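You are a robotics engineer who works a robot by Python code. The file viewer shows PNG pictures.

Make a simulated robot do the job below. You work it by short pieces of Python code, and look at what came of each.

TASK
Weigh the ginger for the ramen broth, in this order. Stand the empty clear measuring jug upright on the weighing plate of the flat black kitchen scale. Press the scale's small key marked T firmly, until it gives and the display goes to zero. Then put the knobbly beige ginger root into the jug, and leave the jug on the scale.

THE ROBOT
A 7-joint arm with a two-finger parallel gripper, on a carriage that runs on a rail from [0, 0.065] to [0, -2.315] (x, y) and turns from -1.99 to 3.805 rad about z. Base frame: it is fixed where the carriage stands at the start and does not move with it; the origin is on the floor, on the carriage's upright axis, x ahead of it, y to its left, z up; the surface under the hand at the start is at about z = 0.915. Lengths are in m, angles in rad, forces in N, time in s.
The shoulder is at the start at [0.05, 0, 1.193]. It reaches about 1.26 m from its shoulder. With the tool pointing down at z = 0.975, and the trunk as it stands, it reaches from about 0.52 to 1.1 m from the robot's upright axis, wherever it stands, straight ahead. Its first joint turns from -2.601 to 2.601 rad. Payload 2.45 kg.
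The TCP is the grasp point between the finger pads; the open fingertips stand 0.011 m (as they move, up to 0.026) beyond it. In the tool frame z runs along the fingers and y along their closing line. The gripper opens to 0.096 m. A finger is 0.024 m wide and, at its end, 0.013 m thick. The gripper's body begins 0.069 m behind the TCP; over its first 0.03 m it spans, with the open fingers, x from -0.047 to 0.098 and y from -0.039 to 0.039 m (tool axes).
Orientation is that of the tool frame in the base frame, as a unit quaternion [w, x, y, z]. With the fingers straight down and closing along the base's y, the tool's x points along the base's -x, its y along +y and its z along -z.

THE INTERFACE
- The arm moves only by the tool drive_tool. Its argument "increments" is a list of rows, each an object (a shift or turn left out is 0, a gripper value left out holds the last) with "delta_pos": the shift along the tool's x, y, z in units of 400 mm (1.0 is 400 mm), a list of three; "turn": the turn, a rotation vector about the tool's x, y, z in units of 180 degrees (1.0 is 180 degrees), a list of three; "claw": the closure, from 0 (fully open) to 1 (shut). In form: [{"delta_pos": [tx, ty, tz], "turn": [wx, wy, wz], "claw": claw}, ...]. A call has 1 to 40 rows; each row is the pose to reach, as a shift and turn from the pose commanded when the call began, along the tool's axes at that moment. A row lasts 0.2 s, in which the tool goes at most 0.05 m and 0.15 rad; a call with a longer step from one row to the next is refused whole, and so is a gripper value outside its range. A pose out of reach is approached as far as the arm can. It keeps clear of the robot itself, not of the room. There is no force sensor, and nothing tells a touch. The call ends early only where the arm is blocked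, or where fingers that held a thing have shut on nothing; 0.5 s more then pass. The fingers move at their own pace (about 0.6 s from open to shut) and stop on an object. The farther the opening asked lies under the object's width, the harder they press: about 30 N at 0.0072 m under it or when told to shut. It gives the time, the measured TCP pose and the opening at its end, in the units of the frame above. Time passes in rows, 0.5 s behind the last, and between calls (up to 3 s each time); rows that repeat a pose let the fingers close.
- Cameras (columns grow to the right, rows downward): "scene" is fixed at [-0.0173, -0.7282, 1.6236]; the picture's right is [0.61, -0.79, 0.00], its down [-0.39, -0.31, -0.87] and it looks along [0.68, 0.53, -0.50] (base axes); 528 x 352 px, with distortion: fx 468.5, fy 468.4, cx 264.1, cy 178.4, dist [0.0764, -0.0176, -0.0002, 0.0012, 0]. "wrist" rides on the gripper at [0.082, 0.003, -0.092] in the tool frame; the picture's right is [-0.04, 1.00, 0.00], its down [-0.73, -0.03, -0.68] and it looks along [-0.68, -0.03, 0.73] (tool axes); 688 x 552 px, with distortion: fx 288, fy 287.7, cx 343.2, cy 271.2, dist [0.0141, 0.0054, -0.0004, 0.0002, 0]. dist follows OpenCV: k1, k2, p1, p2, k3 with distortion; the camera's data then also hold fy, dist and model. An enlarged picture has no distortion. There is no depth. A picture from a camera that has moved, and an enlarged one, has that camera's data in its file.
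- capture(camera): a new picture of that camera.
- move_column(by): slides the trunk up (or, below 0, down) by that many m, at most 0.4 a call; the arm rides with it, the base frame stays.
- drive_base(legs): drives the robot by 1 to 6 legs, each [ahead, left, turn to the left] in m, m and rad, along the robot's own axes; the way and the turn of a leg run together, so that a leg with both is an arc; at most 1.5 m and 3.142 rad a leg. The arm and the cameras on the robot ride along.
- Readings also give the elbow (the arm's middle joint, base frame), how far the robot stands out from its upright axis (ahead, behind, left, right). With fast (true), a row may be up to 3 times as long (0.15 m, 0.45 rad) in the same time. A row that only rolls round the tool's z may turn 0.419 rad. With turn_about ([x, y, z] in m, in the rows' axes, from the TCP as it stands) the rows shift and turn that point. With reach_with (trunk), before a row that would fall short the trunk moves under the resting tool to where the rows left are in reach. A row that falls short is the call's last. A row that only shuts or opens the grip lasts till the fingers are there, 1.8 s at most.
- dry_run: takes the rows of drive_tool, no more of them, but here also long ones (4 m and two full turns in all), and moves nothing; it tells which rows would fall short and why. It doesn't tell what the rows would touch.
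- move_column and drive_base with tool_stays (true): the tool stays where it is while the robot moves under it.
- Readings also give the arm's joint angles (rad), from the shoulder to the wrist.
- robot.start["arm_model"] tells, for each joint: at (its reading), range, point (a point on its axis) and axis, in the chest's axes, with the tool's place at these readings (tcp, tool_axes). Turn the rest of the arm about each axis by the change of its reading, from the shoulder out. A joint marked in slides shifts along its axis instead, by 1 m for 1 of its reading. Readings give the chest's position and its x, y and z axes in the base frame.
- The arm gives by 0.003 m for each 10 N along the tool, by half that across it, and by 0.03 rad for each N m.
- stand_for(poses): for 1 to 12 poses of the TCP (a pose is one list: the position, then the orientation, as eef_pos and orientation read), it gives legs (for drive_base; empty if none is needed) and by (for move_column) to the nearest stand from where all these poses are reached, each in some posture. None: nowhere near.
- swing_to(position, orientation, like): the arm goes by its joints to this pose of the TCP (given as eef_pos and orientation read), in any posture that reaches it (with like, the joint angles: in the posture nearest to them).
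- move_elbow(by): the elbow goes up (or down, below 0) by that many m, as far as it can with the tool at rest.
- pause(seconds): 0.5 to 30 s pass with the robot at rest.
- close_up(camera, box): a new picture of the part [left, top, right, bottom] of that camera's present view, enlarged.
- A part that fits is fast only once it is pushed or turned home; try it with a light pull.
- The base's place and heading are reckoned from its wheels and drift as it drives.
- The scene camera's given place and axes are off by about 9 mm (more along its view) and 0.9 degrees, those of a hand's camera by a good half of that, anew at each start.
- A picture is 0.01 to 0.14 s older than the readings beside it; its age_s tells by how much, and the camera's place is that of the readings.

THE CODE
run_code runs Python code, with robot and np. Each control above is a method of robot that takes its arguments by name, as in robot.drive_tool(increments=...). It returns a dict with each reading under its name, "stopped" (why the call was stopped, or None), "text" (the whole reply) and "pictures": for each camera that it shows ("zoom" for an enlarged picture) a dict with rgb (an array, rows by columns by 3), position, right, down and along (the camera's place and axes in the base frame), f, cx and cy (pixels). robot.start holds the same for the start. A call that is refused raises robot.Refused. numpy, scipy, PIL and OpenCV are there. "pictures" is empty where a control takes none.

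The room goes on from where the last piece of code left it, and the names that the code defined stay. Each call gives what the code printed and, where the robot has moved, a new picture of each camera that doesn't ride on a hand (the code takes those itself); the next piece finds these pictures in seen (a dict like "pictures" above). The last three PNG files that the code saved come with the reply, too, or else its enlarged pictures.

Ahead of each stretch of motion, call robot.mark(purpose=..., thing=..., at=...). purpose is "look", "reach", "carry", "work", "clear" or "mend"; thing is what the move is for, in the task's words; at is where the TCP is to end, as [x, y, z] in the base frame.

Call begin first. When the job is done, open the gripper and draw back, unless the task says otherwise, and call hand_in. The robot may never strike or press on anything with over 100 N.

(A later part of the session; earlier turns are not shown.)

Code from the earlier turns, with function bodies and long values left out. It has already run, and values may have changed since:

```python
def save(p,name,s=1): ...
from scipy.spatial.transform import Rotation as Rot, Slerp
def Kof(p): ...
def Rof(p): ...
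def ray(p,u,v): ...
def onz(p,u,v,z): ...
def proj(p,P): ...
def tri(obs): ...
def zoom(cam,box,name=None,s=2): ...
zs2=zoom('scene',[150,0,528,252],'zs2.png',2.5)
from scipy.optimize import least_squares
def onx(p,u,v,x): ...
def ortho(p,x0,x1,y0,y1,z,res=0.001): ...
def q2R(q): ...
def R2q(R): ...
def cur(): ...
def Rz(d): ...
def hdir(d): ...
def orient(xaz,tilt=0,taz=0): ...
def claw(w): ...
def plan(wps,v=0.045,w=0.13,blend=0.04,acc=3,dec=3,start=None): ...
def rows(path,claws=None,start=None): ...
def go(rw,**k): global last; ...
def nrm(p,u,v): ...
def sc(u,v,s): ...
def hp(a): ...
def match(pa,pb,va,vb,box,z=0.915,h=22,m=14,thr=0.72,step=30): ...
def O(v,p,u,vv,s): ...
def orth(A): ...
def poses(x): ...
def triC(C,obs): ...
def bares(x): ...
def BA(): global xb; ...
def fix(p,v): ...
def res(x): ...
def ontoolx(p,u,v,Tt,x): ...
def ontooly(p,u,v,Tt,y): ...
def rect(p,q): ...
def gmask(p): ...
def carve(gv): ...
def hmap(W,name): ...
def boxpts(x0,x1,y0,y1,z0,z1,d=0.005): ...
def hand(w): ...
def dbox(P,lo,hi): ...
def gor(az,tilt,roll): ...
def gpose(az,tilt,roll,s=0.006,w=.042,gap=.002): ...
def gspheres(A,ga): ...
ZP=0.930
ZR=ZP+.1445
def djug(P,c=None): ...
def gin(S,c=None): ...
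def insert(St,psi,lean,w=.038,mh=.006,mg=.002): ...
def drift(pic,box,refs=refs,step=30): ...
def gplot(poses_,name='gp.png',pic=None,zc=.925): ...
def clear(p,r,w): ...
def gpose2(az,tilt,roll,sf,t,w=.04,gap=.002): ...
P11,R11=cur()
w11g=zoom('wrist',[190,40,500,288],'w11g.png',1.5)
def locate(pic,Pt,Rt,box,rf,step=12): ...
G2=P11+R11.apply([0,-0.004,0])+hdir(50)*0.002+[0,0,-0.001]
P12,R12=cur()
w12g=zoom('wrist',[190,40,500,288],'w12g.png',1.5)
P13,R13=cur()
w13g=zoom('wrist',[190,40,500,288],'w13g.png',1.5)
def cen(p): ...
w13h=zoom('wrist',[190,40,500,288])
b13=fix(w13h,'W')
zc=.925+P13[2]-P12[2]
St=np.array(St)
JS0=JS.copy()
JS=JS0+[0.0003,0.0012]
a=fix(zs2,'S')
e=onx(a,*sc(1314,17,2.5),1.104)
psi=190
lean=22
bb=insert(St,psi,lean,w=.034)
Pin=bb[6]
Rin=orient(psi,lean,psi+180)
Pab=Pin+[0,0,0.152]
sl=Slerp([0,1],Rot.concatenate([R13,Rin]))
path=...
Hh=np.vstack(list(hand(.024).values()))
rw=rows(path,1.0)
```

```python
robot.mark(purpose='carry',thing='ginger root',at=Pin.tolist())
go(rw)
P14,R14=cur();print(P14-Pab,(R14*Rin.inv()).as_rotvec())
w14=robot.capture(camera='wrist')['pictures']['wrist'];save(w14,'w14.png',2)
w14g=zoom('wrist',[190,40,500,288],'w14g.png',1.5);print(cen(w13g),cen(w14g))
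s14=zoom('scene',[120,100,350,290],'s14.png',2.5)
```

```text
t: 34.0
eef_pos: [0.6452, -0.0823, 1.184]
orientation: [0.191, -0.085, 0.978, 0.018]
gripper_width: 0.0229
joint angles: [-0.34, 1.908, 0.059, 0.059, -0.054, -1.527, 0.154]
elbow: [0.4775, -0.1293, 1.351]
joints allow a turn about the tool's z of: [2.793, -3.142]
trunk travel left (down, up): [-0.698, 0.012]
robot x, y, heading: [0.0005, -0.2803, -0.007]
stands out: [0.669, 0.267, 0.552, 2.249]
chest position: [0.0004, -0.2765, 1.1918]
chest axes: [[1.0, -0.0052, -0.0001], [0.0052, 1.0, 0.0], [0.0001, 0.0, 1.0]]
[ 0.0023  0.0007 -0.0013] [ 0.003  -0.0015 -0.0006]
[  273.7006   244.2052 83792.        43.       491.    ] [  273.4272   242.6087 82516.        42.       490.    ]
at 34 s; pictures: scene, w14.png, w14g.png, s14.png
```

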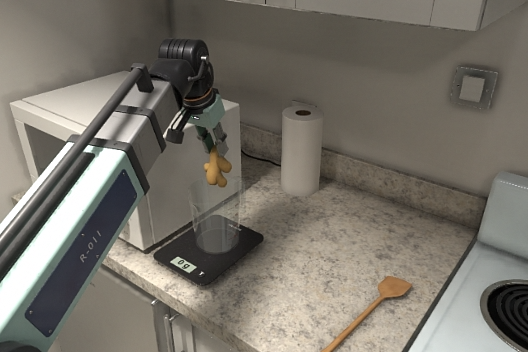

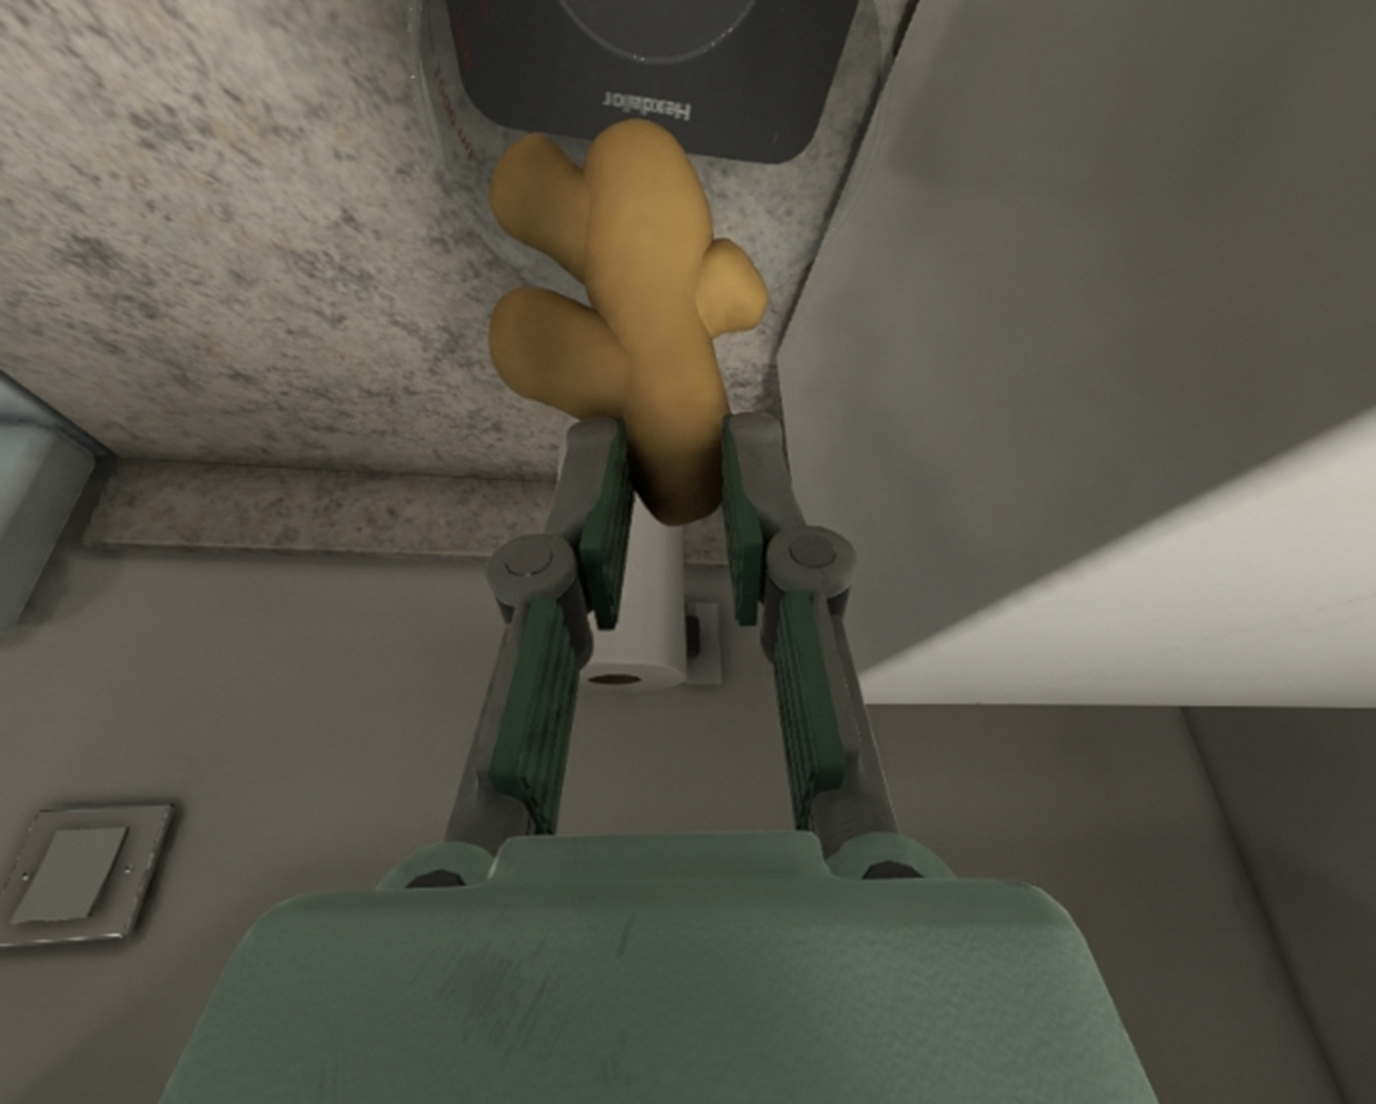

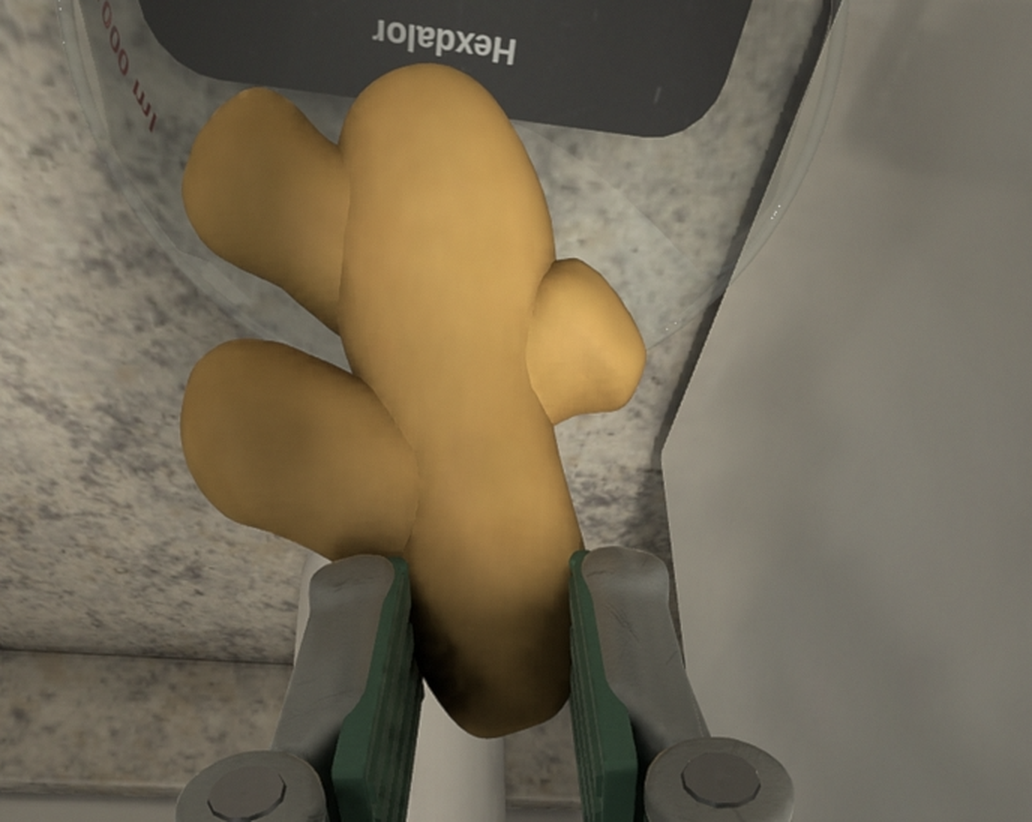

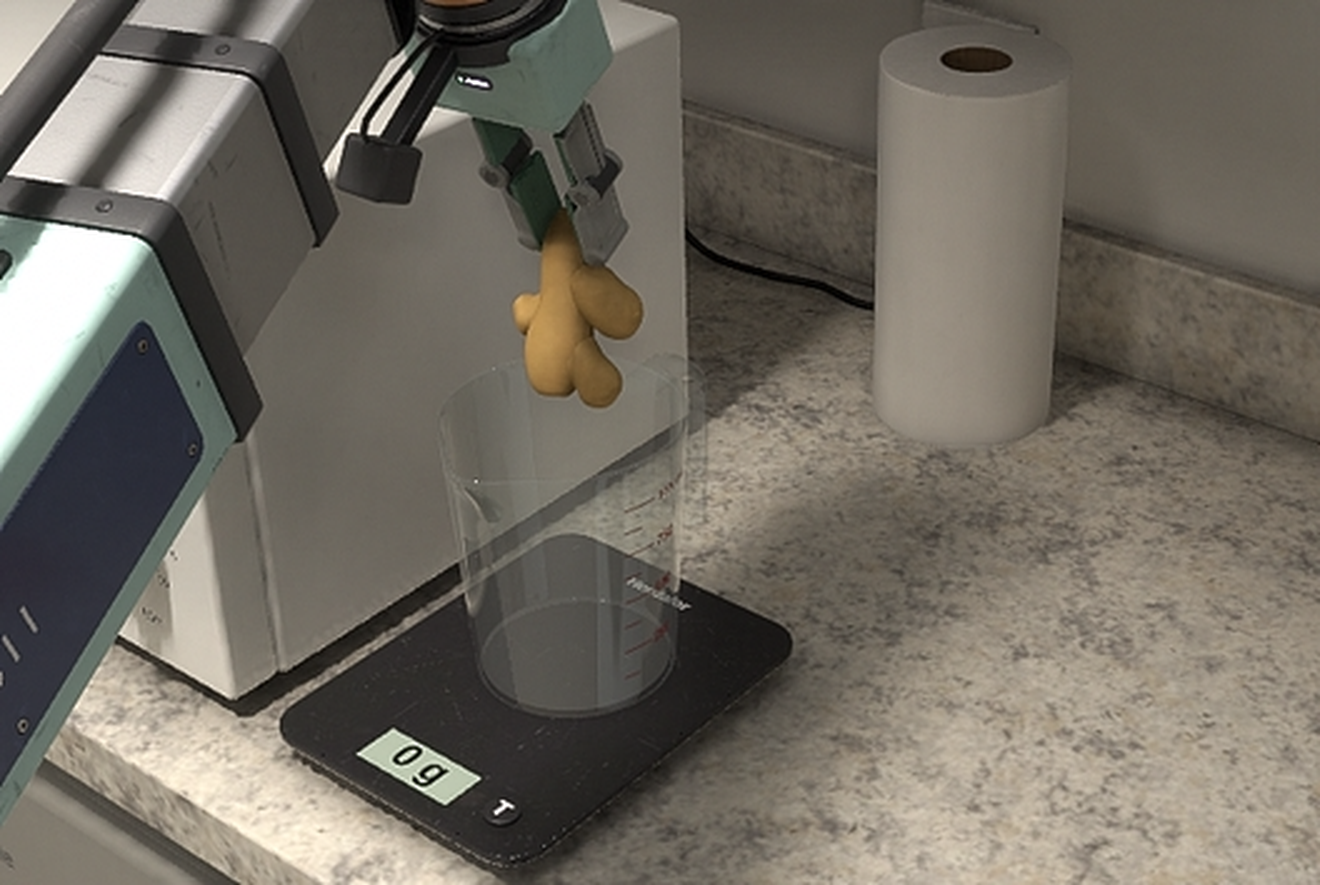

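```python
b14=fix(w14g,'W');a14=fix(s14,'S')
pts=np.array([onz(b14,*sc(u,v,1.5),ZR)[:2] for u,v in[(63,40),(775,212),(672,327),(838,40),(100,165),(215,305)]])
s=least_squares(lambda x:np.hypot(*(pts-x[:2]).T)-.0585,[.63,-.087]);print('rim centre',s.x,s.fun)
print('logo',onz(b14,*sc(445,42,1.5),ZP),'was .7009 -.0856')
for k,uv in[(5,(551,375)),(10,(599,389)),(6,(620,315))]:
    X=P14+R14.apply(St[k,:3]);Y,e=tri([(a14,*sc(*uv,2.5)),(b14,*proj(b14,X)[0])]);print(X,Y,e)
JS=s.x;bb=insert(St,psi,lean,w=.034);print(bb)
Hh=np.vstack(list(hand(.036).values()))
print([round(djug(bb[6]+[0,0,dz]+Rin.apply(Hh)).min(),4) for dz in np.arange(-.004,.1,.008)])
```

```text
rim centre [ 0.6356 -0.0878] [0.0007 0.0005 0.0001 0.0018 0.0014 0.0003]
logo [ 0.7014 -0.0842  0.93  ] was .7009 -.0856
[ 0.6252 -0.0912  1.0977] [ 0.6231 -0.0916  1.102 ] [0.0006, 0.0006]
[ 0.6278 -0.1154  1.0979] [ 0.6283 -0.1158  1.0998] [0.0016, 0.0016]
[ 0.6443 -0.1129  1.1327] [ 0.6484 -0.1136  1.1299] [0.0008, 0.0008]
(np.float64(0.004952149228423979), np.float64(0.0), np.float64(-0.007999999999999972), np.float64(-0.002), np.float64(0.011221752002841886), np.float64(0.006952149228423979), array([ 0.6431, -0.0845,  1.0333]))
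[np.float64(0.0102), np.float64(0.0107), np.float64(0.0113), np.float64(0.0119), np.float64(0.0124), np.float64(0.013), np.float64(0.0135), np.float64(0.0141), np.float64(0.0149), np.float64(0.0172), np.float64(0.0221), np.float64(0.0283), np.float64(0.0344)]
at 34 s; pictures: none, as the robot has not moved
```

```python
Pin=bb[6]+[0,0.0005,0]
path=plan([(Pin+[0,0,0.1],R14),(Pin,R14)],v=0.028,blend=0.02,acc=2,dec=5)
robot.mark(purpose='carry',thing='ginger root',at=Pin.tolist())
go(rows(path,1.0))
P15,R15=cur();print(P15-Pin)
w15=robot.capture(camera='wrist')['pictures']['wrist'];save(w15,'w15.png',1.5)
s15=zoom('scene',[130,150,330,294],'s15.png',2.5)
```

```text
t: 36.3
eef_pos: [0.6427, -0.0866, 1.0331]
orientation: [0.192, -0.086, 0.977, 0.016]
gripper_width: 0.0229
joint angles: [-0.339, 1.646, 0.042, 0.042, -0.065, -1.262, 0.166]
elbow: [0.4631, -0.1322, 1.2289]
joints allow a turn about the tool's z of: [2.793, -3.142]
trunk travel left (down, up): [-0.698, 0.012]
robot x, y, heading: [0.0005, -0.2803, -0.007]
stands out: [0.667, 0.267, 0.552, 2.249]
chest position: [0.0003, -0.2765, 1.1918]
chest axes: [[1.0, -0.0052, 0.0], [0.0052, 1.0, 0.0], [0.0, 0.0, 1.0]]
[-0.0004 -0.0026 -0.0002]
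at 36 s; pictures: scene, w15.png, s15.png
```

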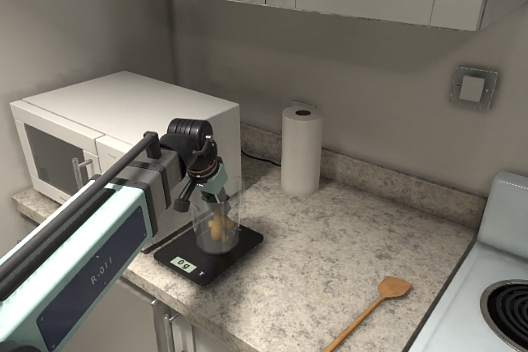

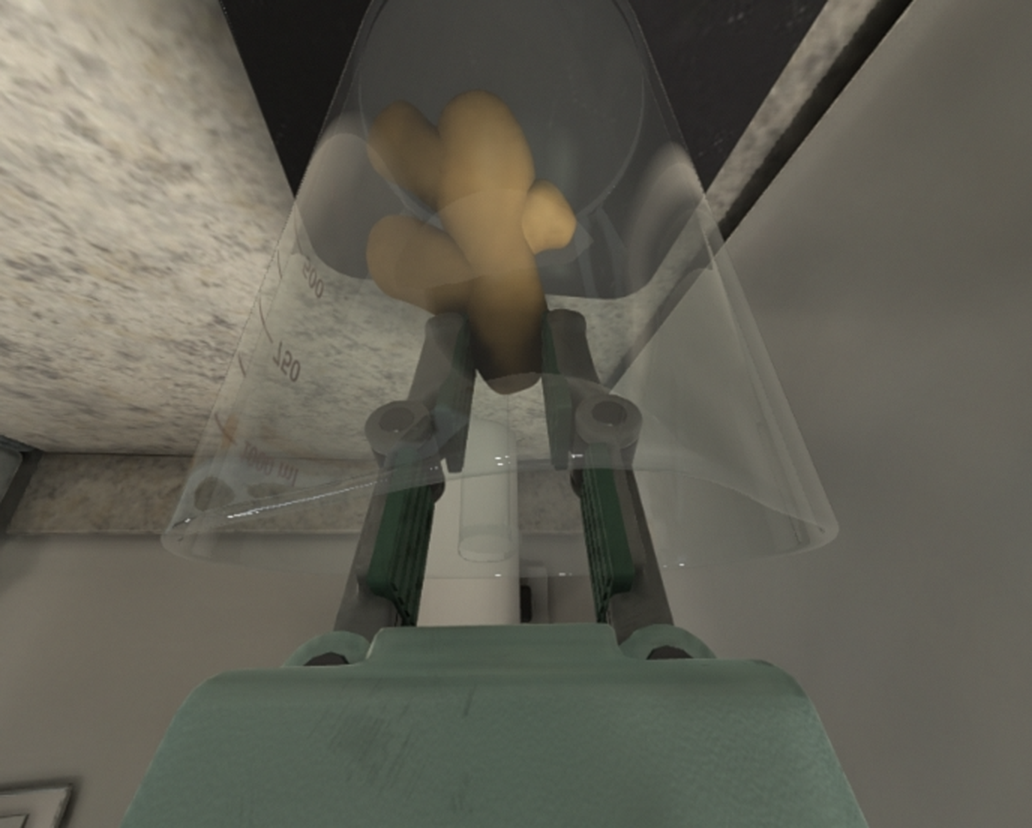

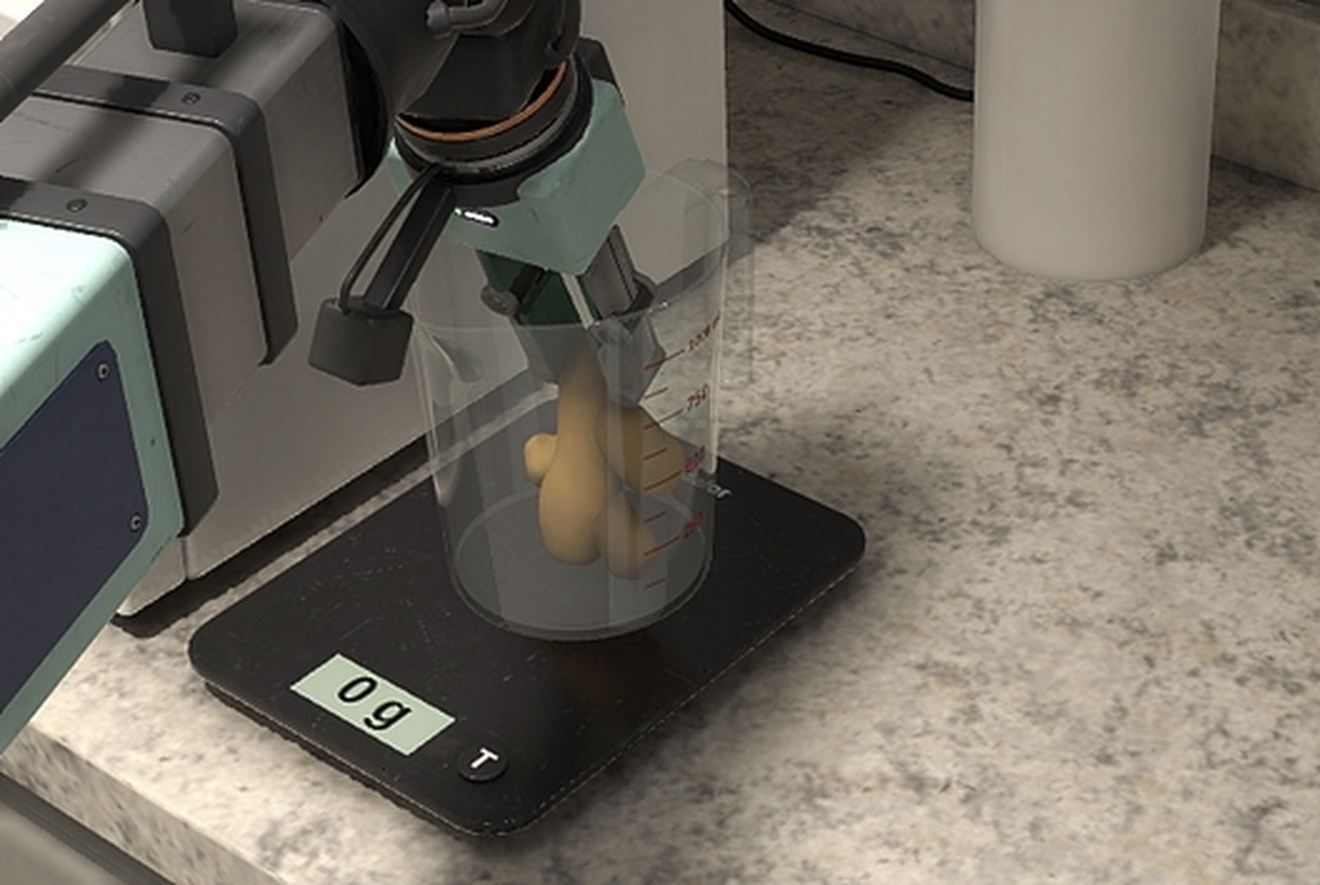

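```python
Pr=P15+[-0.001,0,-0.003]
go(rows([(Pr,R15),(Pr,R15)],[1.0,claw(.038)]))
P16,R16=cur()
w16=robot.capture(camera='wrist')['pictures']['wrist'];save(w16,'w16.png',1.5)
s16=zoom('scene',[130,150,330,294],'s16.png',2.5)
```

```text
t: 36.9
eef_pos: [0.6417, -0.0863, 1.0306]
orientation: [0.192, -0.086, 0.977, 0.016]
gripper_width: 0.0376
joint angles: [-0.339, 1.642, 0.04, 0.04, -0.065, -1.258, 0.166]
elbow: [0.4671, -0.1343, 1.2281]
joints allow a turn about the tool's z of: [2.793, -3.142]
trunk travel left (down, up): [-0.698, 0.012]
robot x, y, heading: [0.0005, -0.2803, -0.007]
stands out: [0.667, 0.267, 0.552, 2.249]
chest position: [0.0003, -0.2765, 1.1918]
chest axes: [[1.0, -0.0052, 0.0], [0.0052, 1.0, 0.0], [0.0, 0.0, 1.0]]
at 37 s; pictures: scene, w16.png, s16.png
```

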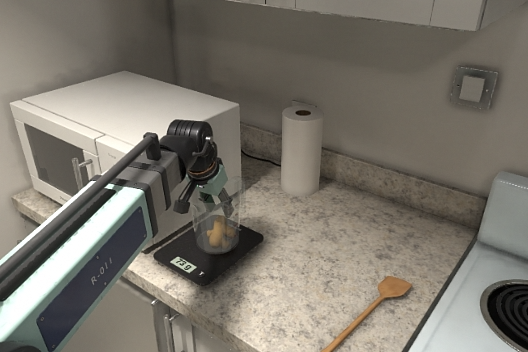

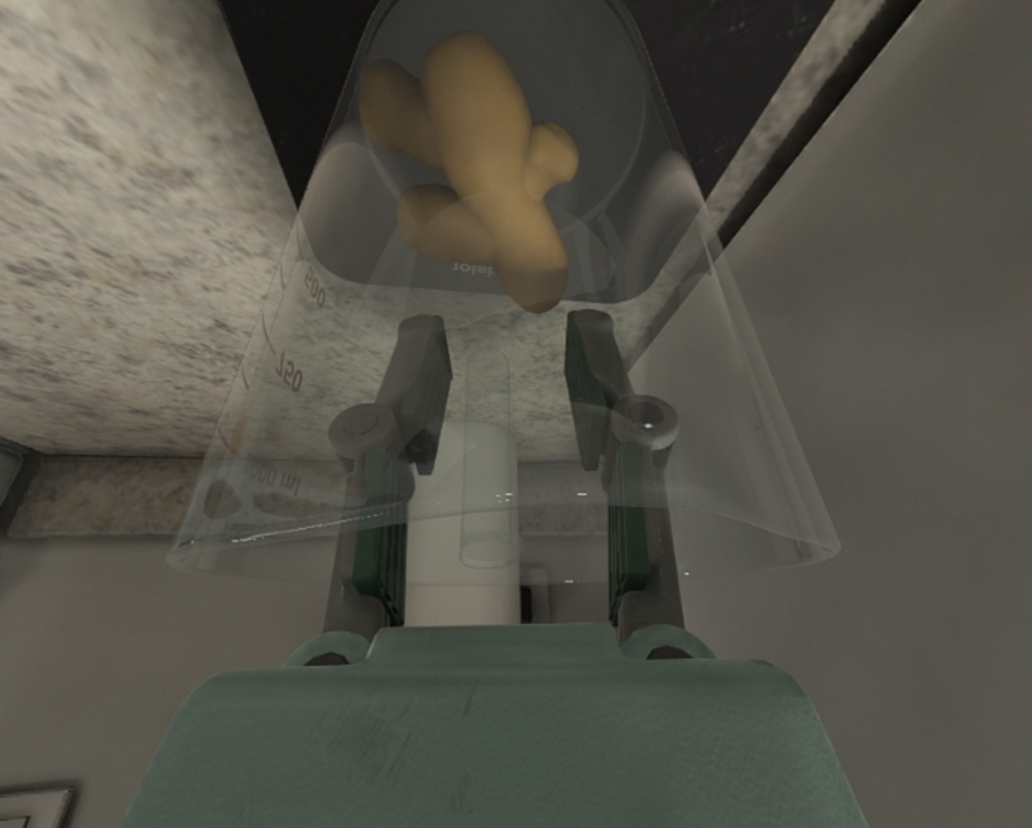

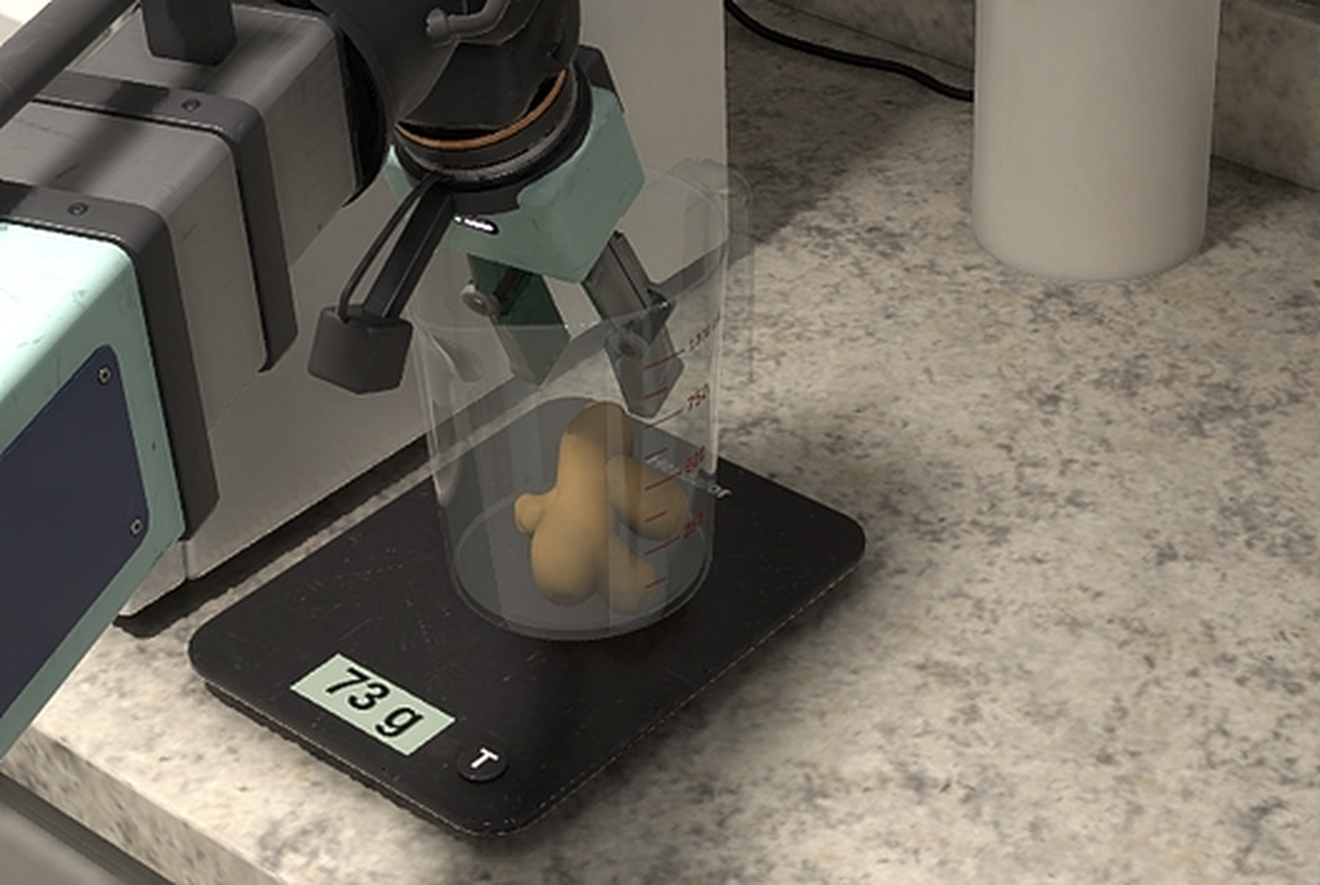

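```python
end=P16+[-0.05,-0.08,0.18]
path=plan([(P16+[-0.008,0,0.11],R16),(end,R16)],v=0.035,blend=0.025)
cl=[claw(.038) if p[2]<1.135 else 0.0 for p,_ in path]
robot.mark(purpose='clear',thing='ginger root',at=end.tolist())
go(rows(path,cl))
s17=zoom('scene',[130,150,330,294],'s17.png',2.5)
save(robot.capture(camera='scene')['pictures']['scene'],'sf.png',2.5)
```

```text
t: 39.4
eef_pos: [0.592, -0.1645, 1.2104]
orientation: [0.193, -0.086, 0.977, 0.017]
gripper_width: 0.0956
joint angles: [-0.216, 2.005, 0.03, 0.03, -0.014, -1.614, 0.031]
elbow: [0.4231, -0.1982, 1.3702]
joints allow a turn about the tool's z of: [2.967, -2.967]
trunk travel left (down, up): [-0.698, 0.012]
robot x, y, heading: [0.0005, -0.2803, -0.007]
stands out: [0.617, 0.267, 0.552, 2.249]
chest position: [0.0003, -0.2765, 1.1918]
chest axes: [[1.0, -0.0052, 0.0], [0.0052, 1.0, 0.0], [0.0, 0.0, 1.0]]
at 39 s; pictures: scene, s17.png, sf.png
```

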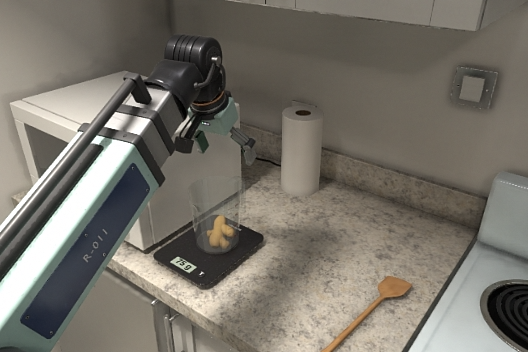

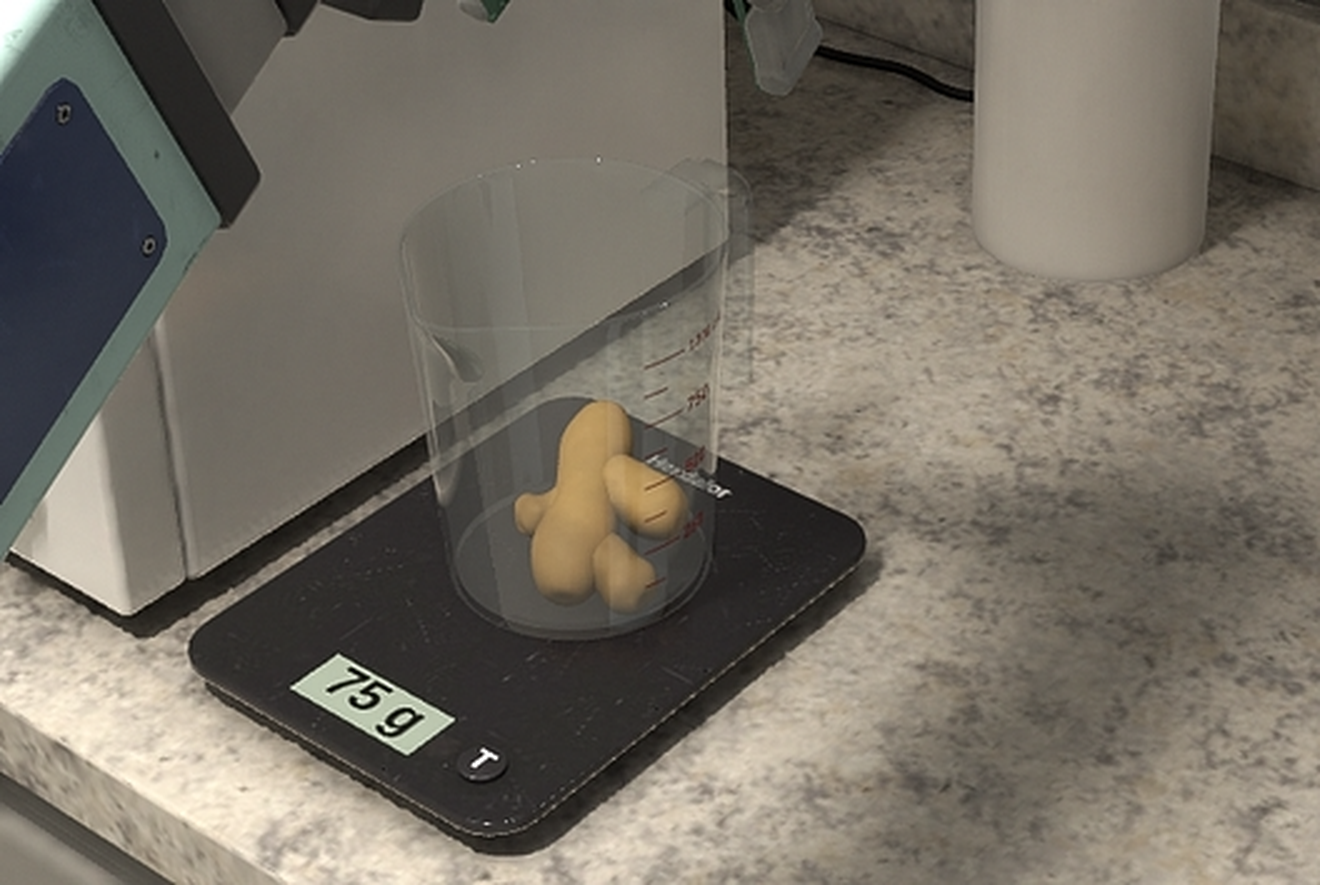

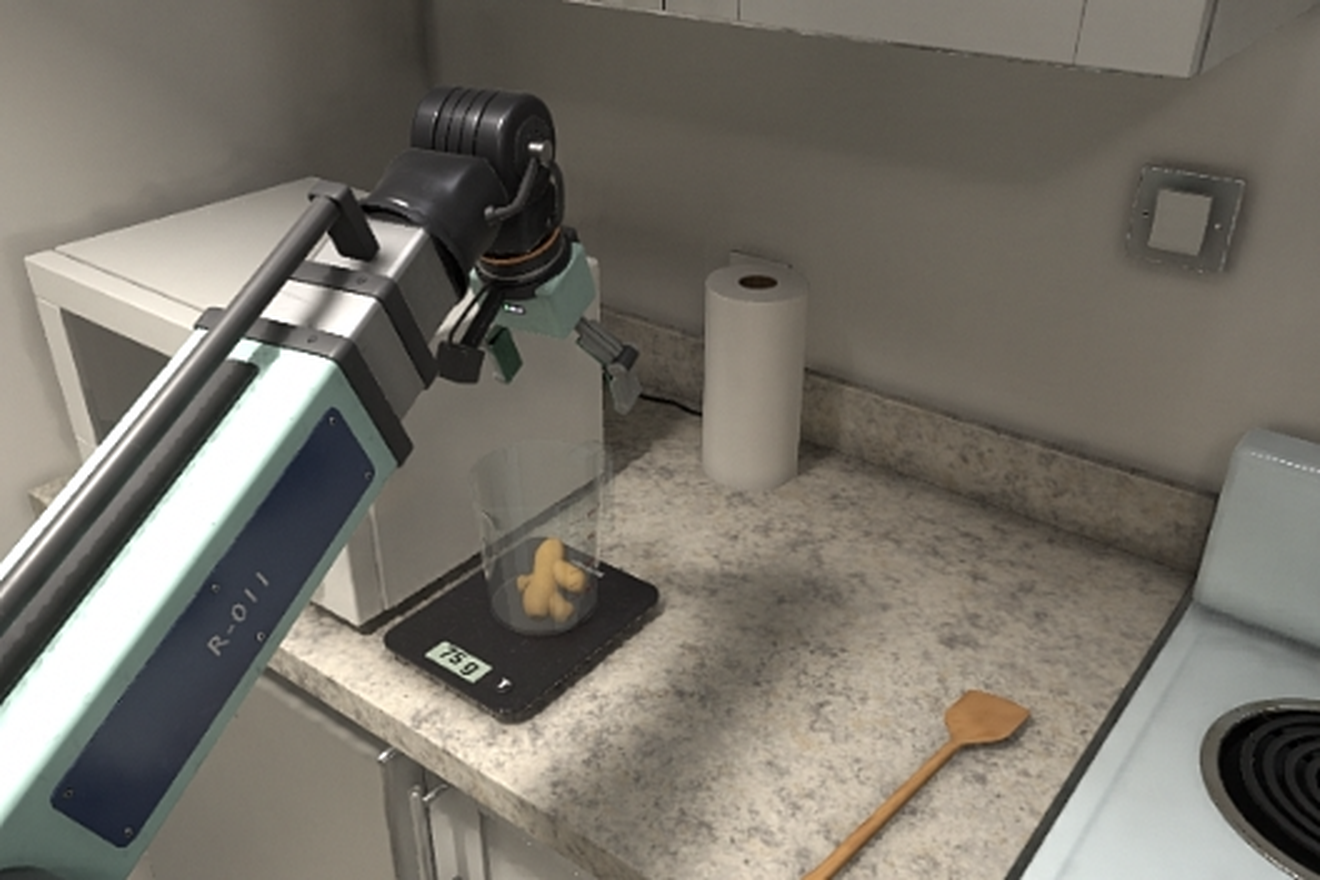

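Request:
hand_in()

```text
Handed in.
```

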